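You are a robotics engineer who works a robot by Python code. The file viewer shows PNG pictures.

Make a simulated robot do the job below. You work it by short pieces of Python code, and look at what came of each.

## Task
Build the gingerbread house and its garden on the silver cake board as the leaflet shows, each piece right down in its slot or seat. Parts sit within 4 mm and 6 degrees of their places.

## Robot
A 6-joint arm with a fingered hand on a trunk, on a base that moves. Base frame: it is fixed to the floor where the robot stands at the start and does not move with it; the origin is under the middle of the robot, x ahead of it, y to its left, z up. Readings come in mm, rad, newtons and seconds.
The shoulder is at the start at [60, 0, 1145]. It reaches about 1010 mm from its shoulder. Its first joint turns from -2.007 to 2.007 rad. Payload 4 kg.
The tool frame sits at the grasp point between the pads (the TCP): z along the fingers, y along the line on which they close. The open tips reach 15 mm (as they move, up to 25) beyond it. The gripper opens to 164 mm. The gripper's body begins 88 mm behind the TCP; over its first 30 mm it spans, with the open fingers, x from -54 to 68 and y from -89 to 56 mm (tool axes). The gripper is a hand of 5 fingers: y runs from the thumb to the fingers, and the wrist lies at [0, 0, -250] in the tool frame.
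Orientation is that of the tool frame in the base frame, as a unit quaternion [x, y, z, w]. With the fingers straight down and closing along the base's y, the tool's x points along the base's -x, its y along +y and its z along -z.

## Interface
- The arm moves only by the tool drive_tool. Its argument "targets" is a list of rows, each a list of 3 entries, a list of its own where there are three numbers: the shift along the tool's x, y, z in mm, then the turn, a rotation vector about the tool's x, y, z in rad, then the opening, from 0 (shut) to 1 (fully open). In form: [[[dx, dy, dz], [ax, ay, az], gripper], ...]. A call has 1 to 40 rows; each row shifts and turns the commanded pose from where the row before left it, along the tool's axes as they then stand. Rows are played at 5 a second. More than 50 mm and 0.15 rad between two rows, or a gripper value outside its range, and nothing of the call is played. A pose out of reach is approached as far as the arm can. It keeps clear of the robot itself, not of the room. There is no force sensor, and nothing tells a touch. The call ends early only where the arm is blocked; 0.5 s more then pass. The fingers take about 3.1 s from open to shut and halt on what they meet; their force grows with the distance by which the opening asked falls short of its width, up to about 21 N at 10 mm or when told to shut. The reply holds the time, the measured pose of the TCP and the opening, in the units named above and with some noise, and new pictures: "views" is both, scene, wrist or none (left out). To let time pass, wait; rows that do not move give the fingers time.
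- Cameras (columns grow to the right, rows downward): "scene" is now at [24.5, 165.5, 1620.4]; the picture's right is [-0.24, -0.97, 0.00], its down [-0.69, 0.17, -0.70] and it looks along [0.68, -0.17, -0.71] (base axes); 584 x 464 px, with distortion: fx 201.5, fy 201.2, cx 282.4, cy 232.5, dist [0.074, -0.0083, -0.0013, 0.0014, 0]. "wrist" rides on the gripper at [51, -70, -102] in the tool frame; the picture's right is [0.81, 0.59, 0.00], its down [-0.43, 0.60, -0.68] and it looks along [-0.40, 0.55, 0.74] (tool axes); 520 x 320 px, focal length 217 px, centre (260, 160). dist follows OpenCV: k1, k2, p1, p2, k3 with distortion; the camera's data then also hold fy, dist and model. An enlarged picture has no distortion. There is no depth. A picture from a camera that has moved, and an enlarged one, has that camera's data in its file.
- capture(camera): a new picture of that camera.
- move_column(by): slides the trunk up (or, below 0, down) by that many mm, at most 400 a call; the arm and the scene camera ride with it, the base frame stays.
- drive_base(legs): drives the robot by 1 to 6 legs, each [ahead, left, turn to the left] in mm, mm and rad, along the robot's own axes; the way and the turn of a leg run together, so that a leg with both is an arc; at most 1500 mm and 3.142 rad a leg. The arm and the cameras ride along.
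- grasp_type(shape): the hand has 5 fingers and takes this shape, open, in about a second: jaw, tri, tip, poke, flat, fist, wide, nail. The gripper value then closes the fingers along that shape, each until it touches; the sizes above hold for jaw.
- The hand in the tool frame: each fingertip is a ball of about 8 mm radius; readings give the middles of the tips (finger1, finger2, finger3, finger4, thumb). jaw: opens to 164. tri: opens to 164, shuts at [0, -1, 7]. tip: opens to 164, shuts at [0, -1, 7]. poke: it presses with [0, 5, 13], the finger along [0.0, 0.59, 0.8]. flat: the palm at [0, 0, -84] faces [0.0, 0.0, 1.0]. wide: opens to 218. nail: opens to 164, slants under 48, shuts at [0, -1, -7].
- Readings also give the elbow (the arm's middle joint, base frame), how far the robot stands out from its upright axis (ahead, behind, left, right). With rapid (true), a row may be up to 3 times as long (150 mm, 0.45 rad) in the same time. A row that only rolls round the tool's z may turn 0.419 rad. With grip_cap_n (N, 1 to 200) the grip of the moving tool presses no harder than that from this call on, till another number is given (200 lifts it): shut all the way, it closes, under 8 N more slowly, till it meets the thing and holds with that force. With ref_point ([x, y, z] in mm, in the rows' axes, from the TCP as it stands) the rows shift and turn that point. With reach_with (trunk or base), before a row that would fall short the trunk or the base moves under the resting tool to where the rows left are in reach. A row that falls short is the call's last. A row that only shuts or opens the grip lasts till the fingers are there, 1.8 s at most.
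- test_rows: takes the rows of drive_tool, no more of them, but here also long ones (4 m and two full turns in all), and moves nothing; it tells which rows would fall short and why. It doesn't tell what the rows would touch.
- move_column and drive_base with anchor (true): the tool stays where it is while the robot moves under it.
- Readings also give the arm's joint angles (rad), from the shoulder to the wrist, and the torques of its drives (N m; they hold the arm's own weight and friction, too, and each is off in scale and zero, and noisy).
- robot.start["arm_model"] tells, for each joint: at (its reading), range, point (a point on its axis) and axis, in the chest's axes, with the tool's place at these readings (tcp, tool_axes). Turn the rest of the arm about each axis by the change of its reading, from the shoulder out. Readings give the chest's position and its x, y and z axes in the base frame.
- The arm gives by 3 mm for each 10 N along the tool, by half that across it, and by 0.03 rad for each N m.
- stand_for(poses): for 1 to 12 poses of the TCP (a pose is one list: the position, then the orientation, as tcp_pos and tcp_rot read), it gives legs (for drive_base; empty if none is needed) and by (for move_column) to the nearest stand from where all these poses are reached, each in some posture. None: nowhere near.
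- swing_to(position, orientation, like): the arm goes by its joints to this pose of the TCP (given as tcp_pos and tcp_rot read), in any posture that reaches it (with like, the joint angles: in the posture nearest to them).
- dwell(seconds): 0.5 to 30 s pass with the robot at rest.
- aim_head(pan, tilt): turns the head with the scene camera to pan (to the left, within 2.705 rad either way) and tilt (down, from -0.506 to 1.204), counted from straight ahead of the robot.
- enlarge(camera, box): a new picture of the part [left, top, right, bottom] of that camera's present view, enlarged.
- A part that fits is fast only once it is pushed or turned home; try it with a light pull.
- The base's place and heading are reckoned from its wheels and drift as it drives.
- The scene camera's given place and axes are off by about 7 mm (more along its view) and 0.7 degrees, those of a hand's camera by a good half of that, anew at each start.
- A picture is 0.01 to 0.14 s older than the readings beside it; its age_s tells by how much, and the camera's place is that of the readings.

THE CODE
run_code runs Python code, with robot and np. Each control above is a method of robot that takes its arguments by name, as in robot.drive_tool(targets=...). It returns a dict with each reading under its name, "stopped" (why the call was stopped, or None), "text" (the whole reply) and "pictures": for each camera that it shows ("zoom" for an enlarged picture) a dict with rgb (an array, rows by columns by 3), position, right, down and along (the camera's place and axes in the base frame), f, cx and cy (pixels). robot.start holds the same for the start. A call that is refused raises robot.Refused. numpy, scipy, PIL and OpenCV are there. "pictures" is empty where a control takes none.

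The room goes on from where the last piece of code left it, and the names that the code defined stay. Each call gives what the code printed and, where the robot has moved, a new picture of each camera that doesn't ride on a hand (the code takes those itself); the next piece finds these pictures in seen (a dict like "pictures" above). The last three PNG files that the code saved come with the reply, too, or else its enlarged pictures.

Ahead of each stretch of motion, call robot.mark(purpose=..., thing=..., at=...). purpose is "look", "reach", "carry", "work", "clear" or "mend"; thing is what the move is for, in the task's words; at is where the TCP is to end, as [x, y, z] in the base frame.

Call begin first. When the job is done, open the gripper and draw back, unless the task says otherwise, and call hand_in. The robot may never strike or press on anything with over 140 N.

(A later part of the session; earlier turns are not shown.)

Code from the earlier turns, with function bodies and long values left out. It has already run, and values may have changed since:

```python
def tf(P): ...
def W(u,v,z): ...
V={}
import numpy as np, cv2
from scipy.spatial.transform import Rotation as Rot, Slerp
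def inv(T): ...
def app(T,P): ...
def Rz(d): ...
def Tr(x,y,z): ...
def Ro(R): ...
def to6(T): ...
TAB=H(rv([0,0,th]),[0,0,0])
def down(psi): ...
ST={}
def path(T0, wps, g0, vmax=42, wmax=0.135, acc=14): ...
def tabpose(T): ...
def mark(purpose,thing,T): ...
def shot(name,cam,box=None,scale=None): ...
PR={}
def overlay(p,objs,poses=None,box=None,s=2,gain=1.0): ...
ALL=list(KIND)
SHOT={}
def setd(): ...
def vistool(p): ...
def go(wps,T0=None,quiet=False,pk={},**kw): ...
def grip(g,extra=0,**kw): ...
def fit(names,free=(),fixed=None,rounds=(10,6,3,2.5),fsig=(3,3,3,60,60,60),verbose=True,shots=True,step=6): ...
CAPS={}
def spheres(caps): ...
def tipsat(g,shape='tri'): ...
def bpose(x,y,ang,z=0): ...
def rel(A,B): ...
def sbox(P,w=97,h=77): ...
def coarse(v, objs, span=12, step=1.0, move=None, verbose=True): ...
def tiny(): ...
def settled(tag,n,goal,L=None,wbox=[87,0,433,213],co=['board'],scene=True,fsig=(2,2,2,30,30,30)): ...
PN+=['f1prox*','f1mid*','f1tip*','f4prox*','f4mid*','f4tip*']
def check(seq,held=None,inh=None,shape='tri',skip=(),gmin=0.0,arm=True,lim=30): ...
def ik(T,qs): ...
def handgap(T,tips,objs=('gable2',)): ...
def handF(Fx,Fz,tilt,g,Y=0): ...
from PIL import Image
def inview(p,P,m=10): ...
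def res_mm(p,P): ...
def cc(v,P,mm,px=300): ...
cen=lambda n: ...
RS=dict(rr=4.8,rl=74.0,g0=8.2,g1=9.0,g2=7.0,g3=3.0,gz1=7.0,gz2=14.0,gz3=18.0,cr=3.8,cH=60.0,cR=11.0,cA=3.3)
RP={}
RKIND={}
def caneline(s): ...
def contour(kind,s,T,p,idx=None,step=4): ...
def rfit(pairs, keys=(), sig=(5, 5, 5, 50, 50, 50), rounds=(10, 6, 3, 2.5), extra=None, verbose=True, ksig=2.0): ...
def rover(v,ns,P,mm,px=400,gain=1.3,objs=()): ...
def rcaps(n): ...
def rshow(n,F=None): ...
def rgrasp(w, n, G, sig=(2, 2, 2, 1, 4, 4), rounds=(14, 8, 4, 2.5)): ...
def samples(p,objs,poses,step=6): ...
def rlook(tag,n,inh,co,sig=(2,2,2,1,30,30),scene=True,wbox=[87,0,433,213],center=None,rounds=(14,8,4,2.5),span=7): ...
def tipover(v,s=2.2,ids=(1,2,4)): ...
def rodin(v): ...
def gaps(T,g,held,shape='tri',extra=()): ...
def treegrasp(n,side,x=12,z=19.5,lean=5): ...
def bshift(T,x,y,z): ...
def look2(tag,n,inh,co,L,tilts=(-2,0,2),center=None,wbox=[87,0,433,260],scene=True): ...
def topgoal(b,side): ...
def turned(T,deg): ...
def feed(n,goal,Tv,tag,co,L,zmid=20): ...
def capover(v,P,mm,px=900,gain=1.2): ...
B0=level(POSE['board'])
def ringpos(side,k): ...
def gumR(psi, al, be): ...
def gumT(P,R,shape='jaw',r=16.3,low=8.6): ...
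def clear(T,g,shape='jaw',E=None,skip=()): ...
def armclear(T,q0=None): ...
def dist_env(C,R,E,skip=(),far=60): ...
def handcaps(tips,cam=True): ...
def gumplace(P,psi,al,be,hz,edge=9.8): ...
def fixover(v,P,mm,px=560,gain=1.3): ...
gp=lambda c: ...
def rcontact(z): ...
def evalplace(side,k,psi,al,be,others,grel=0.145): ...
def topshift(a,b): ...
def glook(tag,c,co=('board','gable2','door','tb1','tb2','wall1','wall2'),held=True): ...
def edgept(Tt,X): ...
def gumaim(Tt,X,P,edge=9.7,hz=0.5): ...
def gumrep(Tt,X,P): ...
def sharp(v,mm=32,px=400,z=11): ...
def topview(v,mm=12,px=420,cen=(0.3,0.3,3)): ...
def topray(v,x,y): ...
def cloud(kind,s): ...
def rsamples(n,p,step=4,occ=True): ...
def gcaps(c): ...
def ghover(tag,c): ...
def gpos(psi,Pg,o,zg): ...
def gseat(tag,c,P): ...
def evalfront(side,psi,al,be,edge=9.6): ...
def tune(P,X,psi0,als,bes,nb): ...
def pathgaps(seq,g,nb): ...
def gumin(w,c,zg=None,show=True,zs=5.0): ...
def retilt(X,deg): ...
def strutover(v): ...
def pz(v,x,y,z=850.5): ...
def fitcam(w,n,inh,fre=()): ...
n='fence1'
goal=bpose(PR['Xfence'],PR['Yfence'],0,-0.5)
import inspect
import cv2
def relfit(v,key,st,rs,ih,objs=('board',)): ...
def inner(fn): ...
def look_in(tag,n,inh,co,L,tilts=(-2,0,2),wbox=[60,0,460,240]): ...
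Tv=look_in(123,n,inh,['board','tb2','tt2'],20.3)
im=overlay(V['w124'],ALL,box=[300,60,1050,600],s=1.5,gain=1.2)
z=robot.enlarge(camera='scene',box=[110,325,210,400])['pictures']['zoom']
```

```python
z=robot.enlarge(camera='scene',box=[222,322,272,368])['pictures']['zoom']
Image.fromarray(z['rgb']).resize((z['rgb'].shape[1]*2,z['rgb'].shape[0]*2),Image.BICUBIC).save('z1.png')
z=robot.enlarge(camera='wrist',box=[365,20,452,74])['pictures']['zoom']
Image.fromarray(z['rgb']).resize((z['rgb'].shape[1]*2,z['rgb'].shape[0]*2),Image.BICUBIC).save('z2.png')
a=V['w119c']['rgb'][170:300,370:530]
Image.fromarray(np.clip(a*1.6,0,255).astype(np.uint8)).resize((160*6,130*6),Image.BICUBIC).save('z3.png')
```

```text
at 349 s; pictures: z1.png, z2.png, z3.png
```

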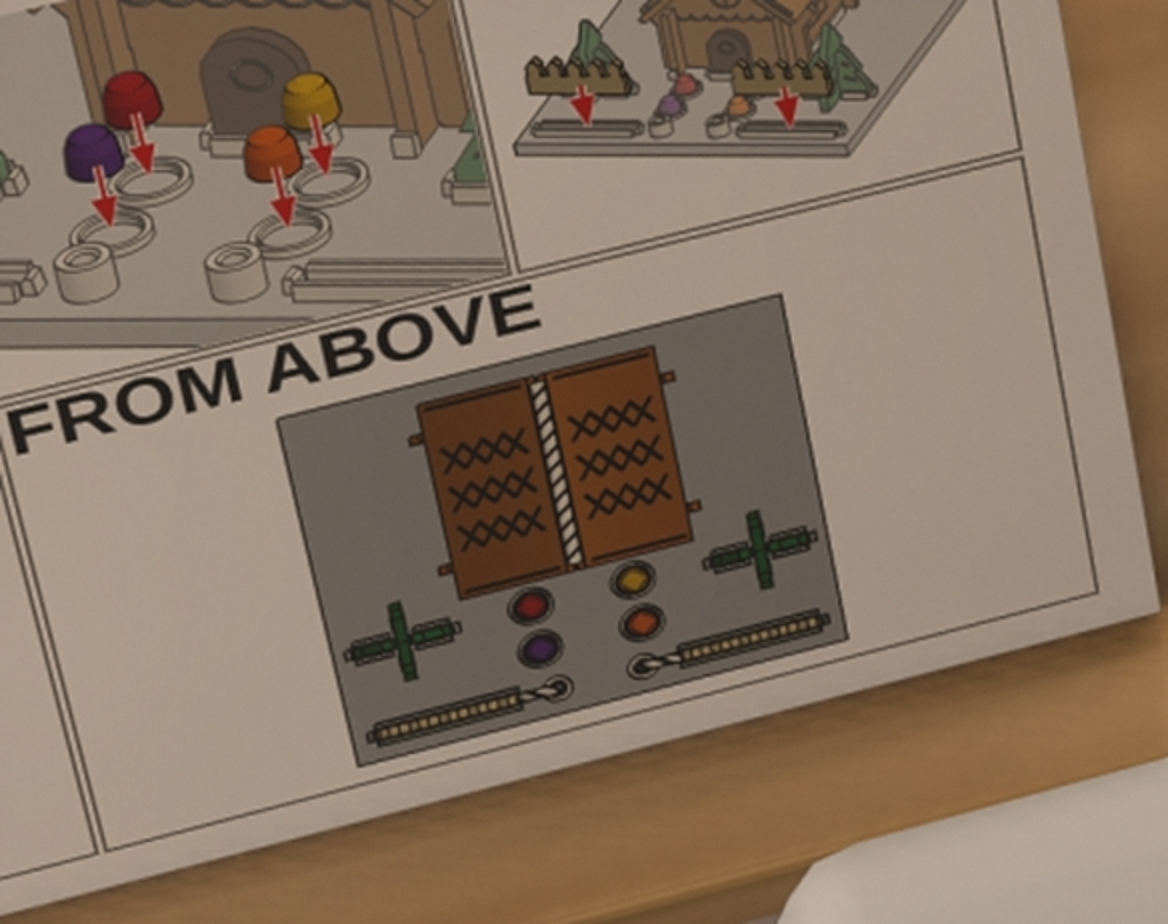

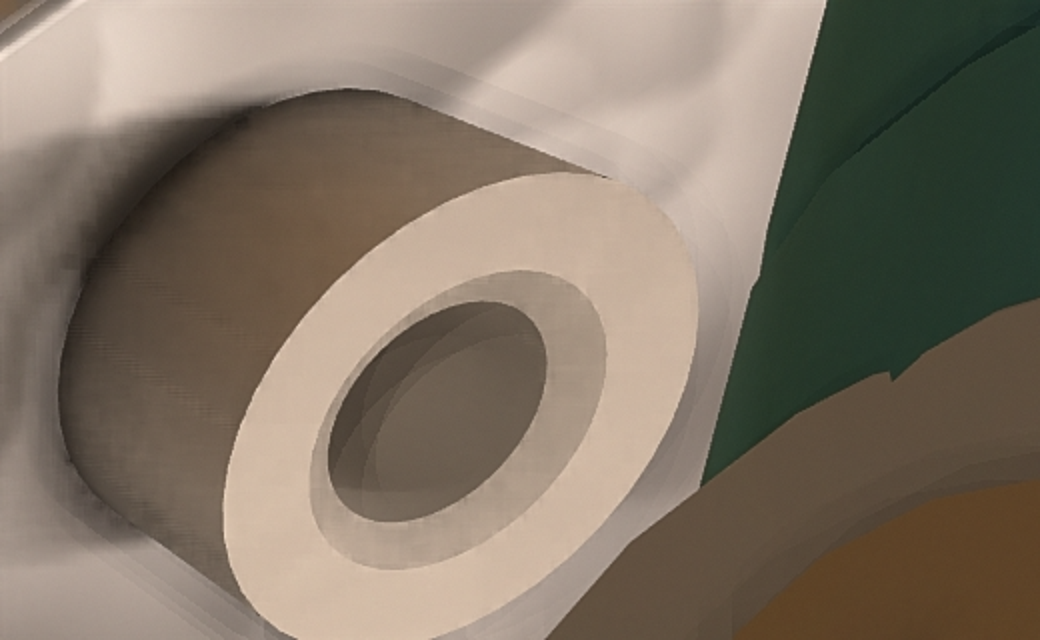

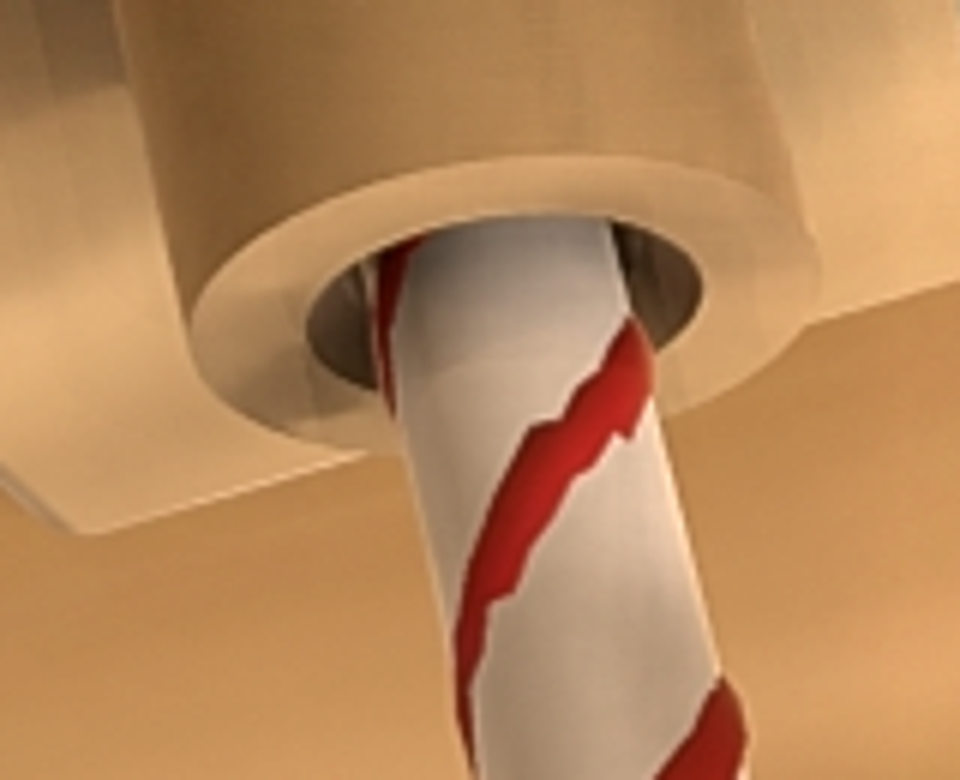

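```python
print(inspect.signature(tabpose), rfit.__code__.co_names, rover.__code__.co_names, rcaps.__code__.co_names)
print({k:v for k,v in CAPS.items() if 'cane' in k} if isinstance(CAPS,dict) else [c for c in CAPS if 'cane' in str(c[0])])
for nm,v in (('cane1',-563),('cane2',-613.5)):
    T_=TAB.copy()@Tr(807,v,0); T_[:3,3]=W(807,v,850); RP[nm]=T_@Ro(Rz(np.pi))
print(np.round(TAB,3)); print(np.round(RP['cane1'],2))
ims=[]
for v in ('w119c','s119c','s1_rackR'):
    ims.append(rover(v,['cane1','cane2'],W(800,-613.5 if v[0]=='w' else -590,895),55,px=500))
print([type(i) for i in ims],[i.shape for i in ims])
Image.fromarray(np.concatenate(ims,1)).save('c1.png')
```

```text
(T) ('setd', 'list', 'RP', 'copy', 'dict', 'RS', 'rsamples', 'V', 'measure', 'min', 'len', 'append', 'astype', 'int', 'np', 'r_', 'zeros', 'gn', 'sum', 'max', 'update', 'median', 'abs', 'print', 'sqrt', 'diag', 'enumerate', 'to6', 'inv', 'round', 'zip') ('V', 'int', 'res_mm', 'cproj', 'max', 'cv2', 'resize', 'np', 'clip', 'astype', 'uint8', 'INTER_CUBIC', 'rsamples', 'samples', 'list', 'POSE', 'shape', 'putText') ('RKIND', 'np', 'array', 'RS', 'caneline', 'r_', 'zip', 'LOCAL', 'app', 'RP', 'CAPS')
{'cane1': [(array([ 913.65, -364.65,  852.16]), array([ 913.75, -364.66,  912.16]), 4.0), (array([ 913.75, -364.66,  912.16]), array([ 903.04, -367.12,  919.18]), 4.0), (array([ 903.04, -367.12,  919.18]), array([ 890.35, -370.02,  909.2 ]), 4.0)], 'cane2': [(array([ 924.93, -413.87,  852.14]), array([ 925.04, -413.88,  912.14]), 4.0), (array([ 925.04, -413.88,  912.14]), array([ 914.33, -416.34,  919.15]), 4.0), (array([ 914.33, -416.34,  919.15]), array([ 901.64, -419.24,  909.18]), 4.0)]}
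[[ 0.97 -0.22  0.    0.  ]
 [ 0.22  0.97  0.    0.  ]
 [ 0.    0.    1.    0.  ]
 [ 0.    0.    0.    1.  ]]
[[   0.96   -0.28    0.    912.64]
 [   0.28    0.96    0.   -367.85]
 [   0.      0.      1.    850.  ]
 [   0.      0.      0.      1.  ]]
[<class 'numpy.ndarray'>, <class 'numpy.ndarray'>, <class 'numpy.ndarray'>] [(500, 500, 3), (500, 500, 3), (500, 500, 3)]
at 349 s; pictures: c1.png
```

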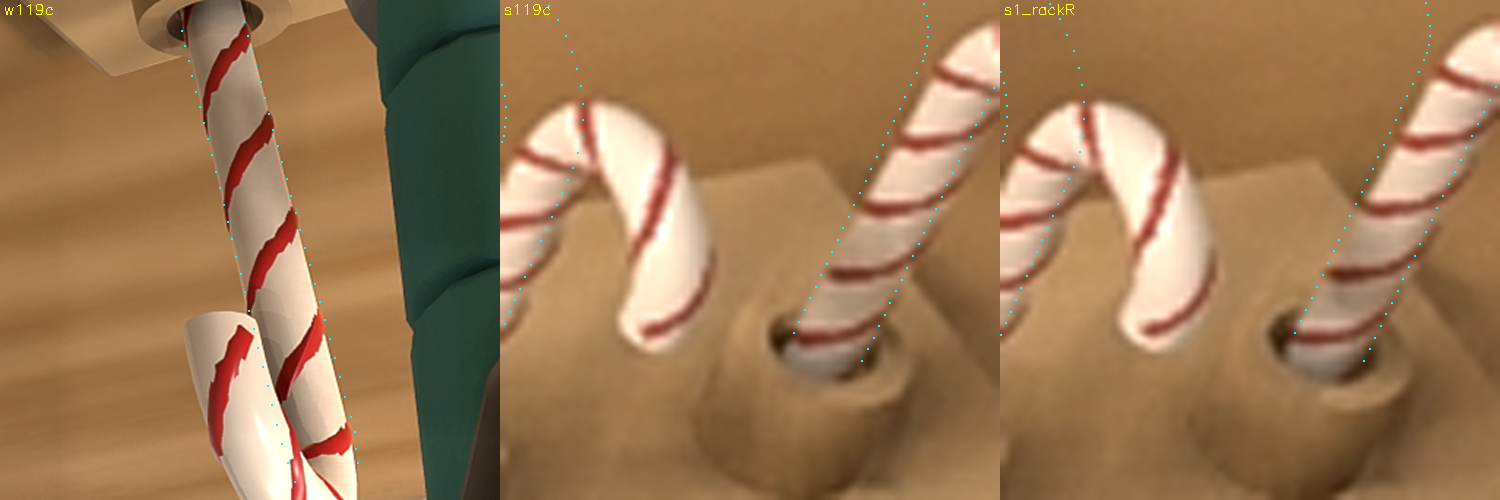

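```python
for nm,v in (('cane1',-563),('cane2',-613.5)):
    T_=TAB.copy(); T_[:3,3]=W(807,v,850); RP[nm]=T_@Ro(Rz(180))
RS.update(cH=61.,cR=11.5,cA=3.2,cr=3.7)
def cshow(vs,P,mm=120,px=500,names=('cane1','cane2'),fn='c1.png',objs=()):
    ims=[rover(v,list(names),(P[i] if isinstance(P,list) else P),mm,px=px,objs=objs) for i,v in enumerate(vs)]
    k=3; rows=[np.concatenate(ims[i:i+k]+[np.zeros_like(ims[0])]*(max(0,i+k-len(ims)) if len(ims)>k else 0),1) for i in range(0,len(ims),k)]
    Image.fromarray(np.concatenate(rows,0)).save(fn)
P_2=W(800,-613.5,895); P_12=W(800,-590,895)
cshow(['w119c','s119c','s1_rackR','s3','w28','w44'],[P_2]+[P_12]*5,mm=130)
```

```text
Traceback (most recent call last):
  File "code241", line 9, in <module>
    cshow(['w119c','s119c','s1_rackR','s3','w28','w44'],[P_2]+[P_12]*5,mm=130)
    ~~~~~^^^^^^^^^^^^^^^^^^^^^^^^^^^^^^^^^^^^^^^^^^^^^^^^^^^^^^^^^^^^^^^^^^^^^
  File "code241", line 6, in cshow
    k=3; rows=[np.concatenate(ims[i:i+k]+[np.zeros_like(ims[0])]*(max(0,i+k-len(ims)) if len(ims)>k else 0),1) for i in range(0,len(ims),k)]
               ~~~~~~~~~~~~~~^^^^^^^^^^^^^^^^^^^^^^^^^^^^^^^^^^^^^^^^^^^^^^^^^^^^^^^^^^^^^^^^^^^^^^^^^^^^^^^^^
ValueError: all the input array dimensions except for the concatenation axis must match exactly, but along dimension 0, the array at index 0 has size 426 and the array at index 1 has size 500
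at 349 s; pictures: none, as the robot has not moved
```

```python
def cshow(vs,P,mm=120,px=480,names=('cane1','cane2'),fn='c1.png',objs=(),gain=1.3):
    ims=[]
    for i,v in enumerate(vs):
        a=rover(v,list(names),(P[i] if isinstance(P,list) else P),mm[i] if isinstance(mm,list) else mm,px=px,objs=objs,gain=gain)
        b=np.zeros((px,px,3),np.uint8); b[:min(px,a.shape[0]),:min(px,a.shape[1])]=a[:px,:px]; ims.append(b)
    k=min(3,len(ims))
    while len(ims)%k: ims.append(np.zeros_like(ims[0]))
    Image.fromarray(np.concatenate([np.concatenate(ims[i:i+k],1) for i in range(0,len(ims),k)],0)).save(fn)
cshow(['w119c','s119c','s1_rackR','s3','w28','w44'],[P_2]+[P_12]*5,mm=130)
```

```text
at 349 s; pictures: c1.png
```

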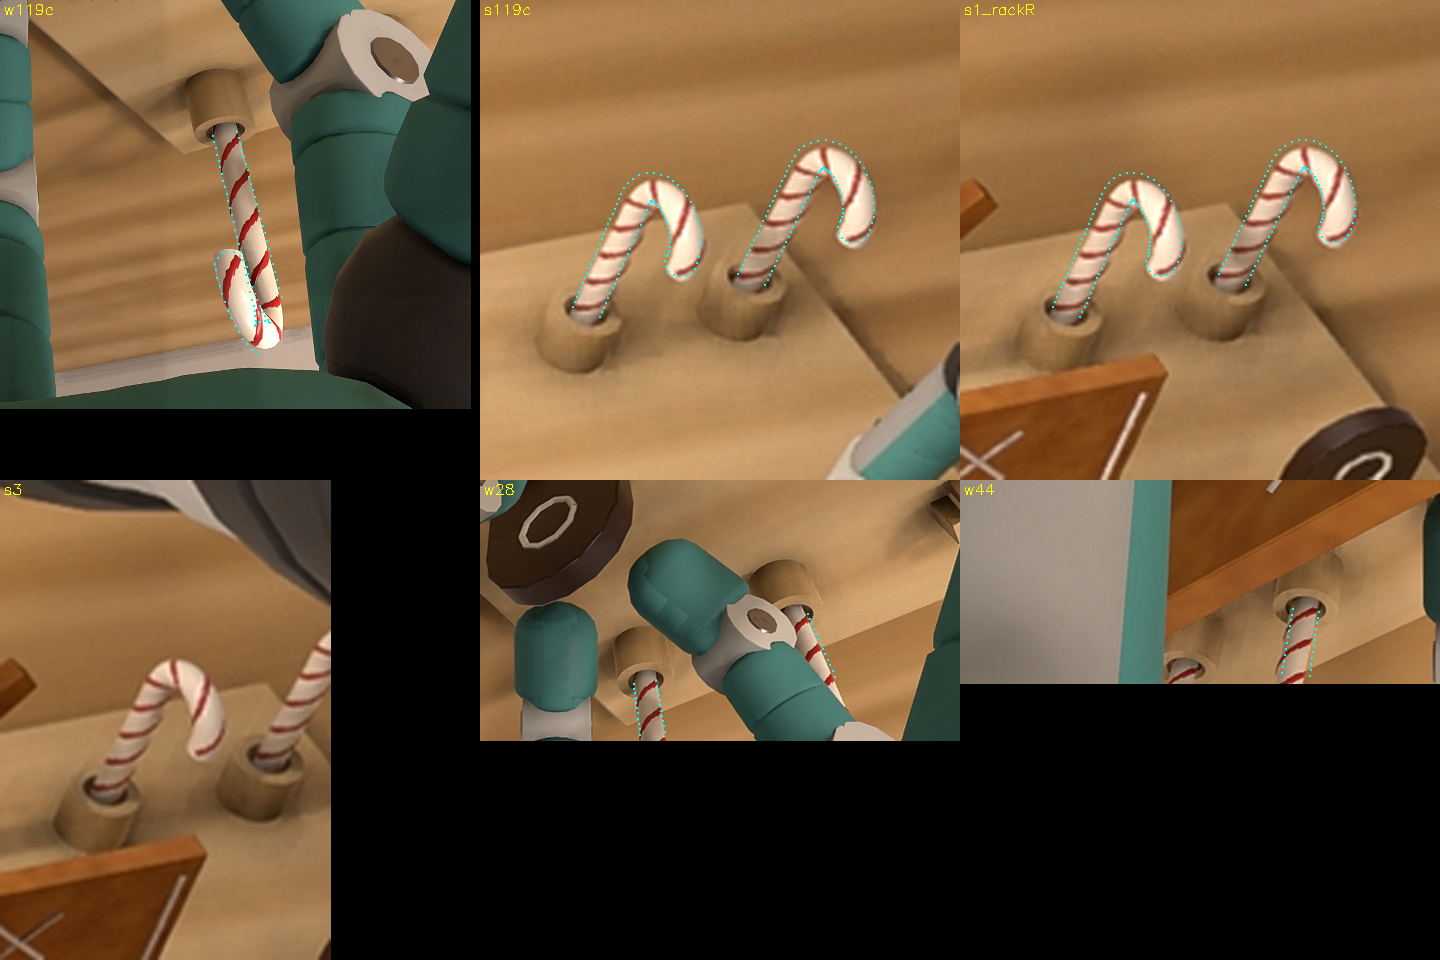

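```python
print(SHOT.get(('wrist',336.9)), V['w119c']['pose'] if 'pose' in V['w119c'] else None)
rfit({'cane2':['w119c','s119c','s1_rackR','w28'],'cane1':['s119c','s1_rackR','w28','w44']},keys=('cr','cH','cR','cA'),sig=(3,3,0.05,40,40,80),rounds=(10,6,3,2.5))
for nm in ('cane1','cane2'): print(nm,np.round(tf(RP[nm][:3,3]),1),np.round(to6(inv(TAB@Ro(Rz(180)))@RP[nm])[3:],1))
cshow(['w119c','s119c','s1_rackR'],[P_2]+[P_12]*5,mm=[100,110,110],px=500)
```

```text
[-1.07 -1.47 -0.85  1.39  5.03 -0.07] 334.8
 cane2/w119c:75/0.45 cane2/s119c:101/0.31 cane2/s1_rackR:100/0.37 cane2/w28:22/0.59 cane1/s119c:100/0.22 cane1/s1_rackR:99/0.24 cane1/w28:12/0.06 cane1/w44:23/0.36
  moved cane2 [ -0.4  -1.    0.   -6.3  41.3 -10.3] sd [ 0.6  0.2  0.1  4.  10.9  5.5]
  moved cane1 [-0.9  0.1 -0.   1.4 47.7 -7.9] sd [ 0.4  0.3  0.1  7.1  8.1 18.3]
   {'cr': (np.float64(3.24), np.float64(0.03)), 'cH': (np.float64(61.18), np.float64(0.29)), 'cR': (np.float64(11.3), np.float64(0.17)), 'cA': (np.float64(3.22), np.float64(0.03))}
cane1 [ 807.9 -563.1  850. ] [ 1.4 47.7 -7.9]
cane2 [ 807.4 -612.5  850. ] [ -6.3  41.3 -10.3]
at 349 s; pictures: c1.png
```

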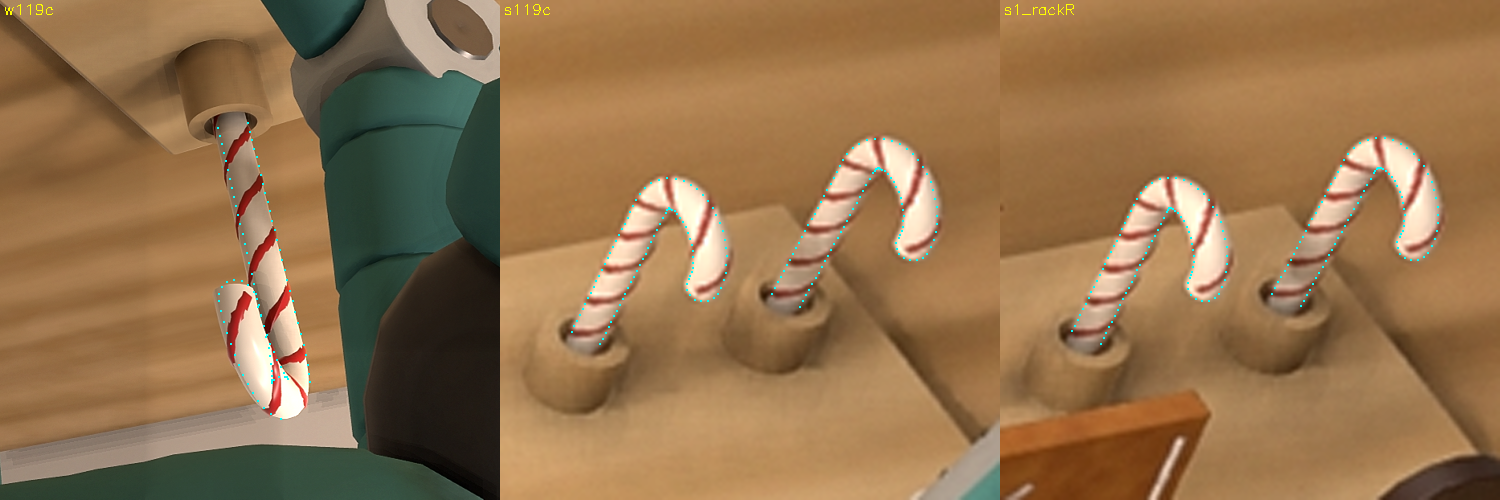

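```python
def cmask(v):
    a=cv2.GaussianBlur(V[v]['rgb'].astype(np.float32),(0,0),0.7)+2
    R_,G_,B_=a[...,0],a[...,1],a[...,2]
    bg=B_/G_; rg=R_/G_
    f=np.clip((bg-0.64)/(0.86-0.64),0,1)*np.clip((rg-0.75)/(1.05-0.75),0,1)
    d={k:x for k,x in V[v].items() if k not in('_g',)}
    d['rgb']=np.repeat((30+200*f).astype(np.uint8)[...,None],3,2); V[v+'m']=d
    return v+'m'
for v in ('w119c','s119c','s1_rackR','w28','w44'): cmask(v)
RS['cr']=3.7
rfit({'cane2':['w119cm','s119cm','s1_rackRm','w28m'],'cane1':['s119cm','s1_rackRm','w28m','w44m']},keys=('cr','cH','cR','cA'),sig=(3,3,0.05,40,40,80),rounds=(10,6,3,2.5))
for nm in ('cane1','cane2'): print(nm,np.round(tf(RP[nm][:3,3]),1),np.round(to6(inv(TAB@Ro(Rz(180)))@RP[nm])[3:],1))
cshow(['w119c','s119c','s1_rackR','w119cm','s119cm','w28m'],[P_2,P_12,P_12]*2,mm=[100,110,110]*2,px=480,gain=1.0)
```

```text
cane2/w119cm:72/0.23 cane2/s119cm:101/0.24 cane2/s1_rackRm:101/0.29 cane2/w28m:23/0.27 cane1/s119cm:101/0.25 cane1/s1_rackRm:101/0.25 cane1/w28m:12/0.16 cane1/w44m:25/0.67
  moved cane2 [-0.7  0.6  0.   2.6 12.1  5.4] sd [0.5 0.2 0.1 3.7 9.8 5.8]
  moved cane1 [-0.4  0.5 -0.   0.9  7.9 13. ] sd [ 0.4  0.3  0.   7.1  7.7 18.3]
   {'cr': (np.float64(3.75), np.float64(0.02)), 'cH': (np.float64(61.03), np.float64(0.26)), 'cR': (np.float64(11.01), np.float64(0.16)), 'cA': (np.float64(3.22), np.float64(0.03))}
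cane1 [ 808.3 -563.5  850. ] [ 2.6 55.6  5.1]
cane2 [ 808.  -613.1  850. ] [-3.5 53.5 -5.1]
at 349 s; pictures: c1.png
```

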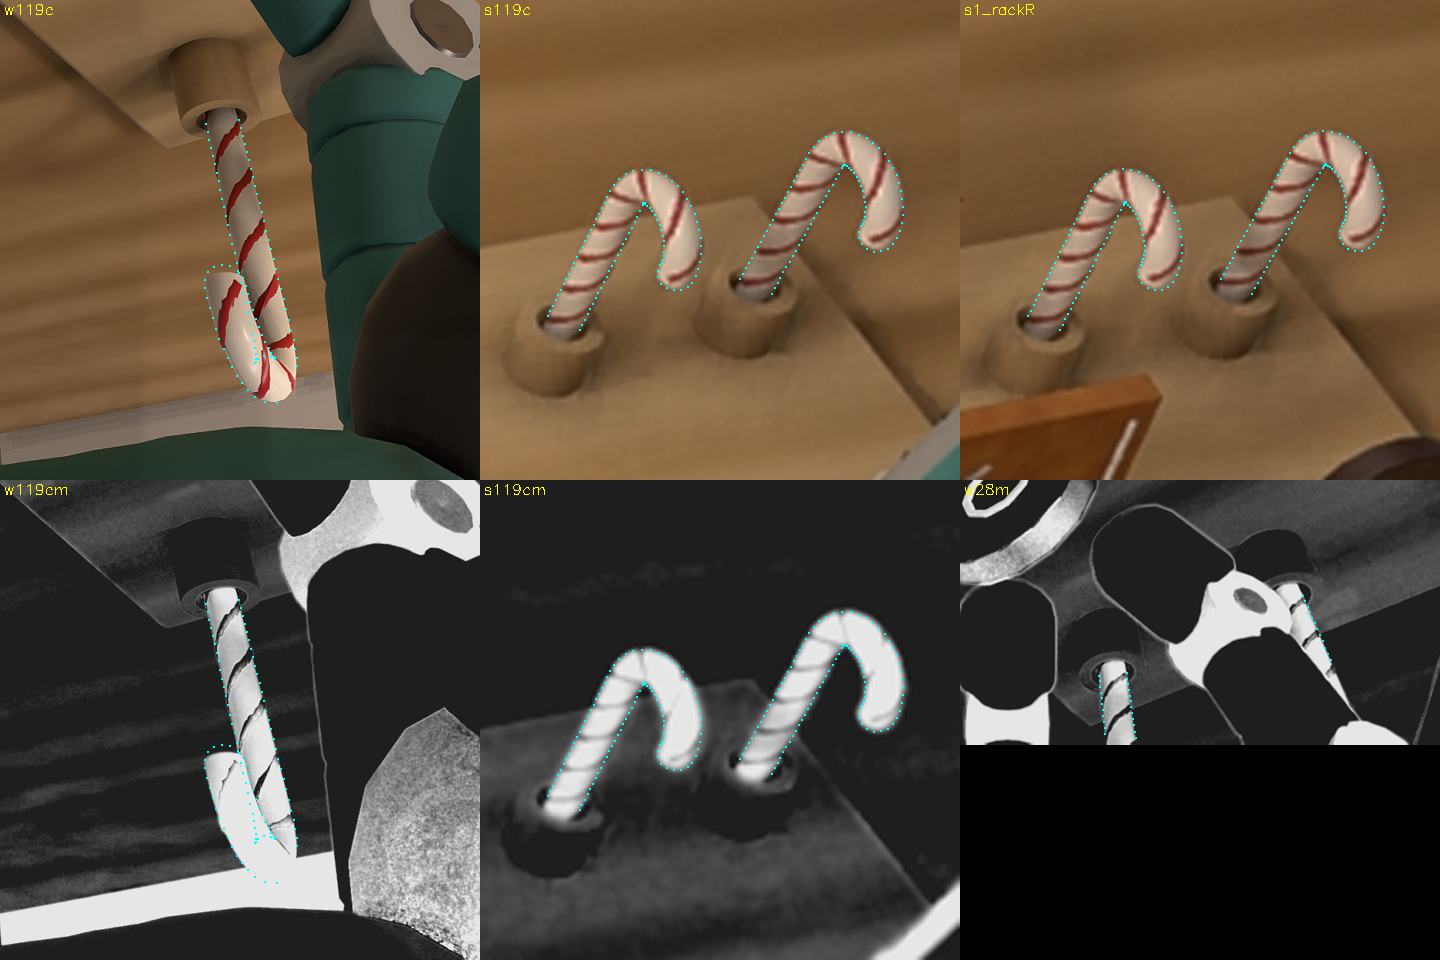

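```python
RS['cA']=3.13
for nm in ('cane1','cane2'): rcaps(nm)
print('tips on plate',np.round(np.array(V['w122']['tips']),1).tolist())
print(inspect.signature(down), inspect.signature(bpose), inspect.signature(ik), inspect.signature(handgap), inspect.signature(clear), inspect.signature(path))
ZG_=50.
def caneG(P,al,zg=ZG_,y0=2.0):
    # tool pose for cane pose P: hook at tool angle al (deg from +x toward +y), tool z = -cane z
    a=np.radians(al); Rt=np.array([[np.cos(a),np.sin(a),0],[np.sin(a),-np.cos(a),0],[0,0,-1.]]).T  # cane axes in tool
    I=np.eye(4); I[:3,:3]=Rt; I[:3,3]=[0,y0,6.5+zg]
    return P@inv(I), I
for nm,als in (('cane2',(-40,-30,-18,-5,10)),('cane1',(220,210,198,185,170))):
    for al in als:
        G,I=caneG(RP[nm],al)
        print(nm,al,'|',gaps(G,0.18,nm)); print('        self g0.05:',gaps(G,0.07,None).split('|')[0])
tiny()
```

```text
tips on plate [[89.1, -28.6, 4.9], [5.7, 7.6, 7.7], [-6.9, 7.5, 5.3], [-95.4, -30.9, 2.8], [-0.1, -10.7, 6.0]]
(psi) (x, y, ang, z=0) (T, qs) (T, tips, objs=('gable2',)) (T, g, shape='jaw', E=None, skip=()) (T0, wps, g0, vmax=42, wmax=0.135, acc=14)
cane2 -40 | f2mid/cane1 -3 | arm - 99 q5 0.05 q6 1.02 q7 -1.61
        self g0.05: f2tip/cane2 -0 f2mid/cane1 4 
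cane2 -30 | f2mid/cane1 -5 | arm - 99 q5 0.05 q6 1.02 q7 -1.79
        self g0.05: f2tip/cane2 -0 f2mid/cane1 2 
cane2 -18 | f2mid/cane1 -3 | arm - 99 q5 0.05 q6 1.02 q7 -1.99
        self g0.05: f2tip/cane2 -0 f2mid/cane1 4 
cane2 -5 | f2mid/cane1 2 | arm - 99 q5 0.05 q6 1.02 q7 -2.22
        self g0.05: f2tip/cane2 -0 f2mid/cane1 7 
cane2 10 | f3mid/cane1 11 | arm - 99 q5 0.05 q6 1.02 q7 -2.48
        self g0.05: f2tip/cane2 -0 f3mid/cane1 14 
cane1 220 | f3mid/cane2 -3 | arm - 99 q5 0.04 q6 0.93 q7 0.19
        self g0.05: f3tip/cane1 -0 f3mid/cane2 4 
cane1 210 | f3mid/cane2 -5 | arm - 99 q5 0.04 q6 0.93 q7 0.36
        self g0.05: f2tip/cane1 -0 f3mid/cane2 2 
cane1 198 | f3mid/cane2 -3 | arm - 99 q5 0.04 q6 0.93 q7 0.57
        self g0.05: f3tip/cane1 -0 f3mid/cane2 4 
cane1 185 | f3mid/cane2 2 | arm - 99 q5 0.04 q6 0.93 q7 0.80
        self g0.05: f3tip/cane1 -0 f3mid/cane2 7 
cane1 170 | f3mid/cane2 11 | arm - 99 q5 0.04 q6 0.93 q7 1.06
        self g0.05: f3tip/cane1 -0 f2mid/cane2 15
at 349 s; pictures: a.png
```

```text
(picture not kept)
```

```python
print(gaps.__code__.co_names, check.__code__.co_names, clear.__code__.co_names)
print(clear(G,0.1,'tri'))
def segd(a,b,c,d):
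    t=np.linspace(0,1,25)[:,None]; A=a+(b-a)*t; C_=c+(d-c)*t
    return np.linalg.norm(A[:,None]-C_[None],axis=2).min()
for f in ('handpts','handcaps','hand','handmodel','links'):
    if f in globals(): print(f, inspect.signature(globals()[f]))
tiny()
```

```text
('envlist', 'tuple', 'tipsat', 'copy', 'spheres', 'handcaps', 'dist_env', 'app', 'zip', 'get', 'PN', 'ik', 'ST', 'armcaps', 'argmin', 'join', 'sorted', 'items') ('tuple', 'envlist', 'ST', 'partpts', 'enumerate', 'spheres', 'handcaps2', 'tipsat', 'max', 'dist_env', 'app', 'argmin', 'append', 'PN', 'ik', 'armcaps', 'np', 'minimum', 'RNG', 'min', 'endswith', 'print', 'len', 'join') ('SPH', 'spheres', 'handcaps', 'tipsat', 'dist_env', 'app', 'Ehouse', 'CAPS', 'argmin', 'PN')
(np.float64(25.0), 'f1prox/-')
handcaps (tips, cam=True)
at 349 s; pictures: a.png
```

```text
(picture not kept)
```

```python
hc=handcaps(tipsat(0.05,'tri')); print(len(hc), hc[0]); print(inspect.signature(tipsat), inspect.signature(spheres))
def canepts(P):
    z=np.linspace(0,RS['cH'],32); a=np.linspace(0,RS['cA'],20)
    L=np.r_[np.c_[0*z,0*z,z],np.c_[RS['cR']*(1-np.cos(a)),0*a,RS['cH']+RS['cR']*np.sin(a)]]
    return app(P,L)
sp=spheres(handcaps(tipsat(0.05,'tri'))); print([type(x) for x in sp], [np.shape(x) for x in sp])
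tiny()
```

```text
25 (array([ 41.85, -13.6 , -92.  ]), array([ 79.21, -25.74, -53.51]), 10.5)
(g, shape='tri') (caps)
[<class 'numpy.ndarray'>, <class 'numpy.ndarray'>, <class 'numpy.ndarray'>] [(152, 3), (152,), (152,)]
at 349 s; pictures: a.png
```

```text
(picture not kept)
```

```python
def cgap(T,g,P,notips=False):
    c,r_,ix=spheres(handcaps(tipsat(g,'tri'))); c=app(T,c); Q=canepts(P)
    if notips: Q=Q[app(inv(P),Q)[:,2]>58]
    d=np.linalg.norm(c[:,None]-Q[None],axis=2).min(1)-r_-RS['cr']; i=d.argmin(); return round(float(d[i]),1),PN[ix[i]]
goalL=bpose(-PR['Xcane'],PR['Ycane'],180,0); goalR=bpose(PR['Xcane'],PR['Ycane'],0,0)
print(np.round(inv(B0)@goalL,2)); print(np.round(tf(goalL[:3,3]),1),np.round(tf(goalR[:3,3]),1))
for zg in (48,52):
  for al in (0,5,10,15,20):
    G,I=caneG(RP['cane2'],al,zg,0.5)
    desc=min(cgap(G@Tr(0,0,-h),0.15,RP['cane1']) for h in (0,5,10,20,30))
    desc2=min(cgap(G@Tr(0,0,-h),0.15,RP['cane2']) for h in (0,5,10,15,20,25,30))
    print(zg,al,'hook closed',cgap(G,0.05,RP['cane2'],True),'self desc',desc2,'other',desc,'| L:',gaps(goalL@inv(I),0.15,'cane2'))
for al in (180,190,198,210,220):
    G,I=caneG(RP['cane1'],al,50,0.5); T_=goalR@inv(I)
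    print(al,'hook closed',cgap(G,0.05,RP['cane1'],True),'left cane',cgap(T_,0.15,goalL),'| R:',gaps(T_,0.15,'cane1'), '| rack', gaps(G,0.15,'cane1').split('|')[1])
for al in (0,-10,-18,-30,-40):
    G,I=caneG(RP['cane1'],al,50,0.5); T_=goalL@inv(I)
    print(al,'hook closed',cgap(G,0.05,RP['cane1'],True),'right cane',cgap(T_,0.15,goalR),'| L:',gaps(T_,0.15,'cane1'))
tiny()
```

```text
[[  -1.     -0.      0.    -26.91]
 [   0.     -1.      0.   -159.19]
 [   0.      0.      1.      0.  ]
 [   0.      0.      0.      1.  ]]
[742.   57.8 858.5] [761.8   7.7 858.5]
48 0 hook closed (3.6, 'f2tip') self desc (3.8, 'f2tip') other (4.4, 'f2mid') | L: cam/strutR 15 f2tip/fence2 16 | arm - 99 q5 0.00 q6 0.75 q7 0.08
48 5 hook closed (3.6, 'f3tip') self desc (2.8, 'f2tip') other (7.3, 'f2mid') | L: cam/strutR 13 f2tip/fence2 14 f4tip/fence1 15 | arm - 99 q5 0.00 q6 0.75 q7 -0.01
48 10 hook closed (3.6, 'f2tip') self desc (1.6, 'f2tip') other (10.3, 'f3mid') | L: f4tip/fence1 9 cam/strutR 12 f2tip/fence2 13 | arm - 99 q5 0.00 q6 0.75 q7 -0.10
48 15 hook closed (3.5, 'f2tip') self desc (0.5, 'f2tip') other (7.2, 'f3mid') | L: f4tip/fence1 6 f2tip/fence2 12 cam/strutR 14 | arm - 99 q5 0.00 q6 0.75 q7 -0.19
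48 20 hook closed (1.7, 'f2mid') self desc (-1.0, 'f2tip') other (4.2, 'f3mid') | L: f4tip/fence1 5 f2tip/fence2 11 cam/strutR 18 | arm - 99 q5 0.00 q6 0.75 q7 -0.27
52 0 hook closed (1.2, 'f2tip') self desc (3.8, 'f2tip') other (5.4, 'f2mid') | L: cam/strutR 16 f2tip/fence2 18 | arm - 99 q5 0.00 q6 0.76 q7 0.08
52 5 hook closed (1.2, 'f3tip') self desc (2.7, 'f2tip') other (8.4, 'f2mid') | L: cam/strutR 14 f2tip/fence2 17 f4tip/fence1 17 | arm - 99 q5 0.00 q6 0.76 q7 -0.01
52 10 hook closed (1.2, 'f2tip') self desc (1.5, 'f2tip') other (11.0, 'f3mid') | L: f4tip/fence1 12 cam/strutR 13 f2tip/fence2 15 | arm - 99 q5 0.00 q6 0.76 q7 -0.10
52 15 hook closed (1.2, 'f3tip') self desc (0.3, 'f2tip') other (7.9, 'f3mid') | L: f4tip/fence1 9 cam/strutR 14 f2tip/fence2 14 | arm - 99 q5 0.00 q6 0.76 q7 -0.19
52 20 hook closed (0.6, 'f2tip') self desc (-1.0, 'f2tip') other (5.1, 'f3mid') | L: f4tip/fence1 9 f2tip/fence2 13 cam/strutR 18 | arm - 99 q5 0.00 q6 0.76 q7 -0.27
180 hook closed (2.3, 'f3tip') left cane (30.2, 'f2mid') | R: f3tip/fence1 17 | arm - 99 q5 0.00 q6 0.75 q7 -0.03 | rack  arm - 99 q5 0.04 q6 0.93 q7 0.88
190 hook closed (2.3, 'f3tip') left cane (24.0, 'f2mid') | R: f4tip/fence1 11 | arm - 99 q5 0.00 q6 0.75 q7 -0.20 | rack  arm - 99 q5 0.04 q6 0.93 q7 0.71
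198 hook closed (2.3, 'f3tip') left cane (19.0, 'f2mid') | R: f4tip/fence1 8 | arm - 99 q5 0.00 q6 0.75 q7 -0.34 | rack  arm - 99 q5 0.04 q6 0.93 q7 0.57
210 hook closed (2.3, 'f2tip') left cane (11.5, 'f2mid') | R: f4tip/fence1 15 | arm - 99 q5 0.00 q6 0.75 q7 -0.55 | rack  arm - 99 q5 0.04 q6 0.93 q7 0.36
220 hook closed (2.3, 'f3tip') left cane (6.0, 'f2mid') | R: f4tip/tt2 3 thtip/fence1 16 | arm - 99 q5 0.00 q6 0.75 q7 -0.73 | rack  arm - 99 q5 0.04 q6 0.93 q7 0.19
0 hook closed (2.3, 'f2tip') right cane (30.2, 'f3mid') | L: cam/strutR 15 f2tip/fence2 17 | arm - 99 q5 0.00 q6 0.76 q7 0.08
-10 hook closed (2.3, 'f2tip') right cane (24.0, 'f3mid') | L: f1tip/fence2 12 | arm - 99 q5 0.00 q6 0.76 q7 0.25
-18 hook closed (2.3, 'f2tip') right cane (19.0, 'f3mid') | L: f1tip/fence2 8 | arm - 99 q5 0.00 q6 0.76 q7 0.39
-30 hook closed (2.3, 'f3tip') right cane (11.5, 'f3mid') | L: f1tip/fence2 15 | arm - 99 q5 0.00 q6 0.76 q7 0.60
-40 hook closed (2.3, 'f2tip') right cane (6.0, 'f3mid') | L: f1tip/tt1 5 thtip/fence2 16 | arm - 99 q5 0.00 q6 0.76 q7 0.77
at 349 s; pictures: a.png
```

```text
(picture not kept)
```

```python
n='cane1'; ZG_=49.; AL=176
G,I=caneG(RP[n],AL,ZG_,0.5)
Hv=G@Tr(0,0,-44)
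C=ST['C']; print('now',np.round(tf(C[:3,3]),1),'G',np.round(tf(G[:3,3]),1),'hover',np.round(tf(Hv[:3,3]),1))
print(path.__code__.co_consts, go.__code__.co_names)
def slerpT(A,B_,t,pos=None):
    T_=np.eye(4); T_[:3,:3]=Slerp([0,1],Rot.from_matrix([A[:3,:3],B_[:3,:3]]))(t).as_matrix(); T_[:3,3]=A[:3,3]*(1-t)+B_[:3,3]*t if pos is None else pos; return T_
w1=bshift(C,0,0,40)
w2=slerpT(C,Hv,0.1,W(790,-120,975))
w3=slerpT(C,Hv,0.9,W(800,-520,980))
wps=[dict(T=w1,v=20,r=10),dict(T=w2,r=30),dict(T=w3,r=25,g=0.17),dict(T=Hv,v=22,g=0.17)]
seq=path(C,wps,ST['g']); print(len(seq)); check(seq,shape='tri')
tiny()
```

```text
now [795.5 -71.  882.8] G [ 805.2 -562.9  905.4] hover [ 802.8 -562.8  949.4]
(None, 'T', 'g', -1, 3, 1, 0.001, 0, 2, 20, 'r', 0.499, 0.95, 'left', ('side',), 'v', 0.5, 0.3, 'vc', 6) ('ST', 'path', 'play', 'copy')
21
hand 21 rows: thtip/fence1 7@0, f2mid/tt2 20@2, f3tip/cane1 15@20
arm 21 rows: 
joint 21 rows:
at 349 s; pictures: a.png
```

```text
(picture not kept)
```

```python
mark('clear','fence',w1)
mark('reach','candy cane',G)
r=go(wps)
shot('w125','wrist',[87,0,433,320]); shot('s125','scene',sbox(W(800,-570,910)))
for v in ('w125','s125'): print(V[v]['rgb'].shape, V[v]['pose'])
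setd()
Image.fromarray(V['w125']['rgb']).save('w.png')
cshow(['w125','s125'],W(800,-563,900),mm=[110,150],px=600,gain=1.2)
```

```text
t 353.9 21 rows; uvz [ 804.2 -563.9  950.9] psi -93.65 z-axis [ 0.05 -0.   -1.  ] err [ 1.6  1.  -1.5 -1.5 -1.5 -1.1] open 27.0 chest z 1145.9
Traceback (most recent call last):
  File "code250", line 4, in <module>
    shot('w125','wrist',[87,0,433,320]); shot('s125','scene',sbox(W(800,-570,910)))
    ~~~~^^^^^^^^^^^^^^^^^^^^^^^^^^^^^^^
  File "code21", line 7, in shot
    else: p=mosaic(cam,box,scale)
            ~~~~~~^^^^^^^^^^^^^^^
  File "code15", line 3, in mosaic
    tw,thh=W0/scale,H0/scale
           ~~^~~~~~
TypeError: unsupported operand type(s) for /: 'int' and 'NoneType'
at 354 s; pictures: scene
```

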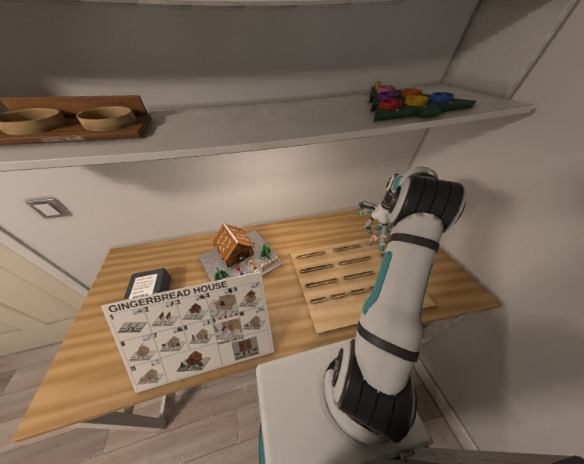

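```python
shot('w125','wrist',[87,0,433,213],3); shot('s125','scene',sbox(W(800,-570,910)),6)
for v in ('w125','s125'): print(V[v]['rgb'].shape, V[v]['pose'])
setd()
Image.fromarray(V['w125']['rgb']).save('w.png')
cshow(['w125','s125'],W(800,-563,900),mm=[110,150],px=600,gain=1.2)
```

```text
(637, 1037, 3) 353.9
(464, 584, 3) 353.9
at 354 s; pictures: w.png, c1.png
```

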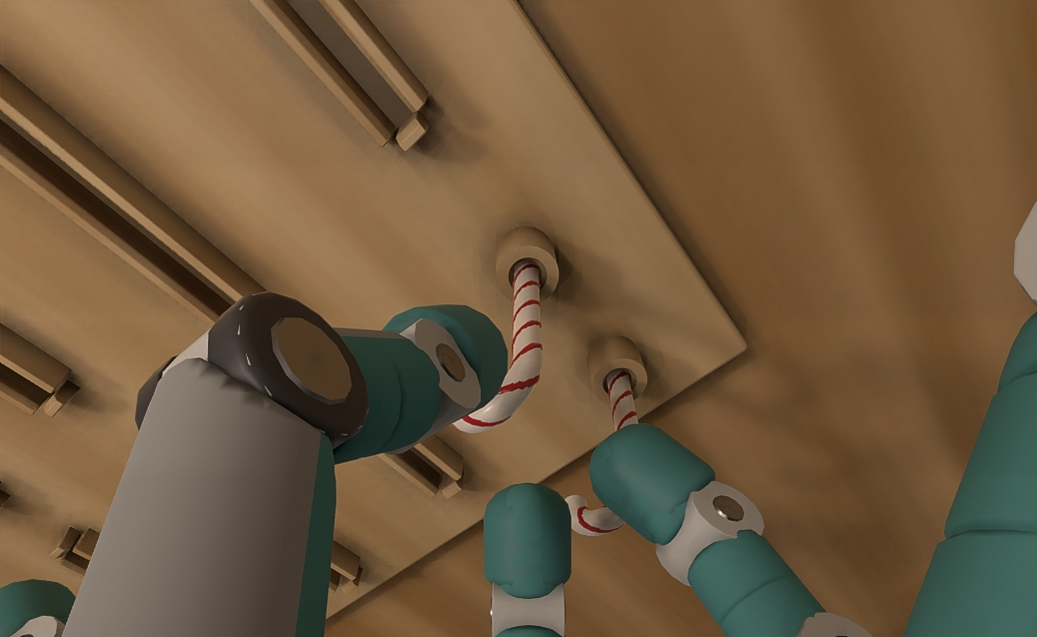

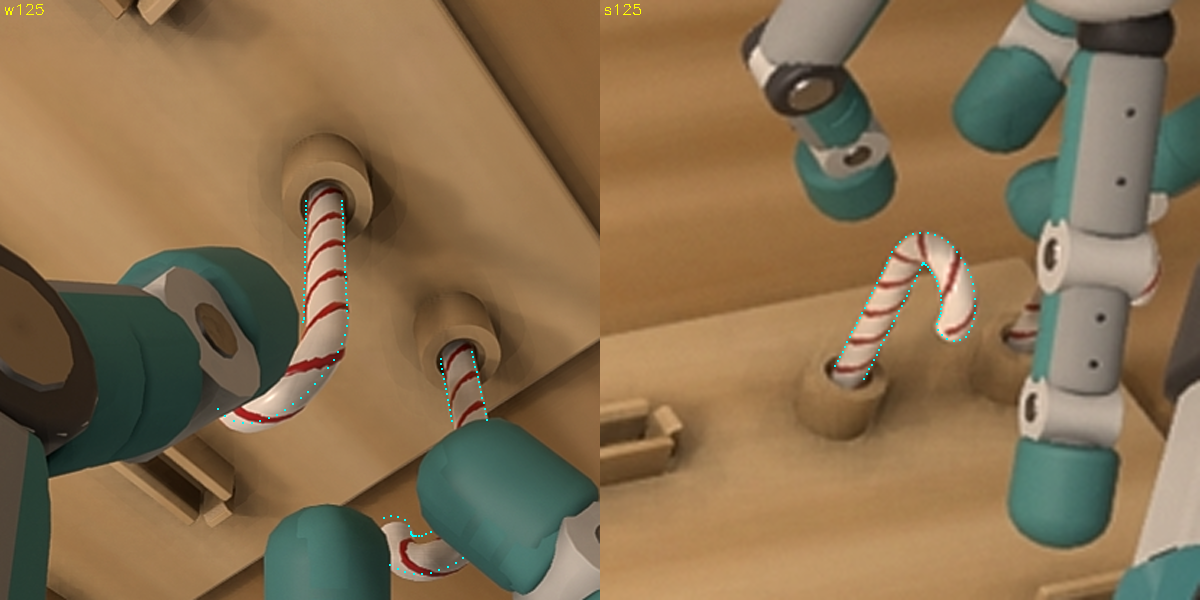

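```python
def key_(v): return (V[v]['cam'],V[v]['pose'])
SHOT[key_('w125')]=np.zeros(6); setd()
coarse('w125',['rack_'],span=6)
fit(['w125'],fixed=['rack_'],rounds=(10,6,3,2.5))
Tv=vistool(V['w125']); print('vis-read',np.round(rel(V['w125']['T'],Tv),1),'vis-cmd',np.round(rel(ST['C'],Tv),1))
for v in ('w125','s125'): cmask(v)
setd()
rfit({'cane2':['w119cm','s119cm','s1_rackRm','w28m','w125m'],'cane1':['s119cm','s1_rackRm','w28m','w44m','w125m','s125m']},keys=('cr','cH','cR','cA'),sig=(3,3,0.05,40,40,80),rounds=(10,6,3,2.5))
for nm in ('cane1','cane2'): print(nm,np.round(tf(RP[nm][:3,3]),1),np.round(to6(inv(TAB@Ro(Rz(180)))@RP[nm])[3:],1))
cshow(['w125','s125'],W(800,-563,900),mm=[110,150],px=600,gain=1.2,objs=['rack_'])
```

```text
coarse w125 [ 0. -2.  1.] score 0.0259, at zero 0.0108, next 0.0233
  w125 rack_:593/0.26
  shot ('wrist', 353.9) [-0.3 -0.8  0.   2.5 -3.6  4.9] sd [0.2 0.3 0.2 1.2 1.2 0.8]
vis-read [-1.5 -1.   0.3 -1.2  1.8  3.4] vis-cmd [ 0.   0.  -1.2 -2.6  0.3  2.4]
 cane2/w119cm:73/0.36 cane2/s119cm:101/0.27 cane2/s1_rackRm:101/0.32 cane2/w28m:23/0.28 cane2/w125m:54/0.39 cane1/s119cm:101/0.26 cane1/s1_rackRm:101/0.25 cane1/w28m:12/0.48 cane1/w44m:25/0.56 cane1/w125m:70/0.33 cane1/s125m:101/0.17
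  moved cane2 [ 0.  -0.  -0.   1.8  4.9 -3.1] sd [0.2 0.1 0.  2.4 4.7 4.6]
  moved cane1 [ 0.2 -0.1  0.  -0.5  1.4 -8.5] sd [ 0.2  0.1  0.   3.6  3.7 10.9]
   {'cr': (np.float64(3.74), np.float64(0.02)), 'cH': (np.float64(61.35), np.float64(0.16)), 'cR': (np.float64(11.12), np.float64(0.09)), 'cA': (np.float64(3.2), np.float64(0.02))}
cane1 [ 808.1 -563.4  850. ] [ 1.8 57.  -3.4]
cane2 [ 808.  -613.1  850. ] [-1.8 58.4 -8.3]
at 354 s; pictures: c1.png
```

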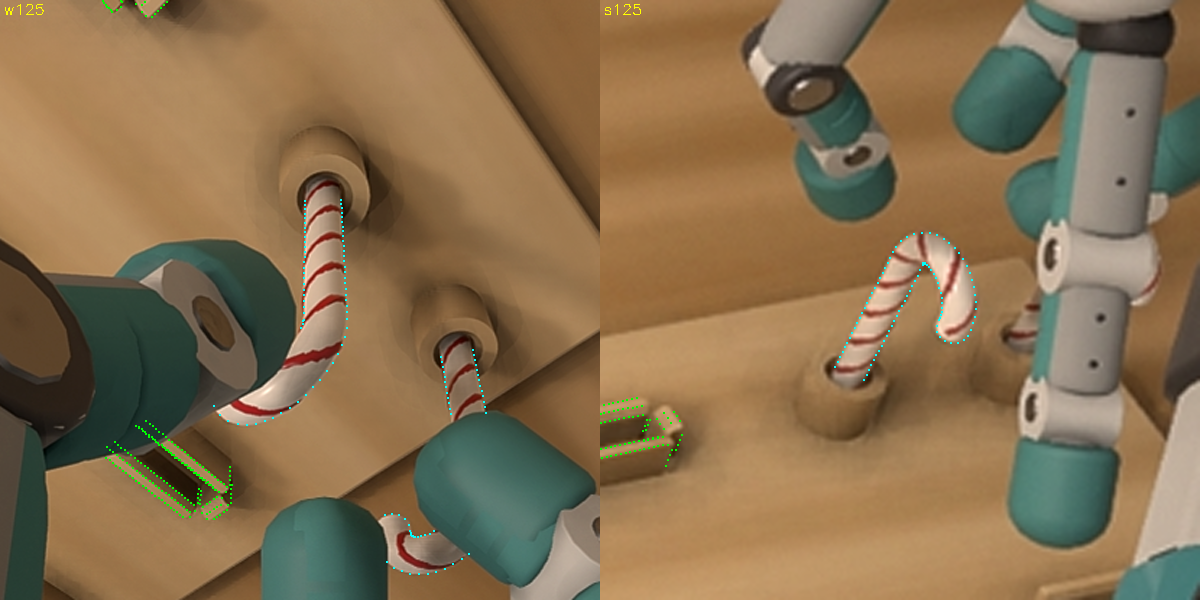

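```python
for nm in ('cane1','cane2'): rcaps(nm)
G,I=caneG(RP[n],AL,ZG_,0.5)
print('to go',np.round(rel(Tv,G),1))
mark('reach','candy cane',G)
r=go([dict(T=G,v=16,g=0.15)],T0=Tv)
def handfit(tag,objs,box=[87,0,433,213],sc=3,span=5):
    w='w%d'%tag; shot(w,'wrist',box,sc); SHOT[key_(w)]=np.zeros(6); setd()
    coarse(w,list(objs),span=span); fit([w],fixed=list(objs),rounds=(10,6,3,2.5))
    T_=vistool(V[w]); print('vis-read',np.round(rel(V[w]['T'],T_),1),'vis-cmd',np.round(rel(ST['C'],T_),1)); return T_
Tv=handfit(126,['rack_'],box=[87,0,433,260])
print('to G',np.round(rel(Tv,G),1))
cshow(['w126'],W(800,-563,900),mm=[130],px=800,gain=1.3,objs=['rack_'])
```

```text
to go [-0.3 -0.2 45.2  3.3  1.   6.1]
t 355.2 4 rows; uvz [ 805.3 -564.1  905. ] psi -94.11 z-axis [ 0.05 -0.   -1.  ] err [ 0.3  1.3  0.4 -0.3 -2.7 -1.4] open 24.8 chest z 1145.9
  coarse w126 [ 1. -1.  0.] score 0.0262, at zero 0.0199, next 0.0226
  w126 rack_:721/0.37
  shot ('wrist', 355.2) [-0.7 -1.6  0.5 -4.6 -4.6 -2.1] sd [0.2 0.5 0.3 2.1 1.6 1.5]
vis-read [-1.1 -2.3  1.6 -5.7 -9.3  1.5] vis-cmd [ -0.8  -1.1   2.   -6.1 -12.    0.1]
to G [ 0.7  1.1 -2.   6.1 12.  -0.1]
at 355 s; pictures: scene, c1.png
```

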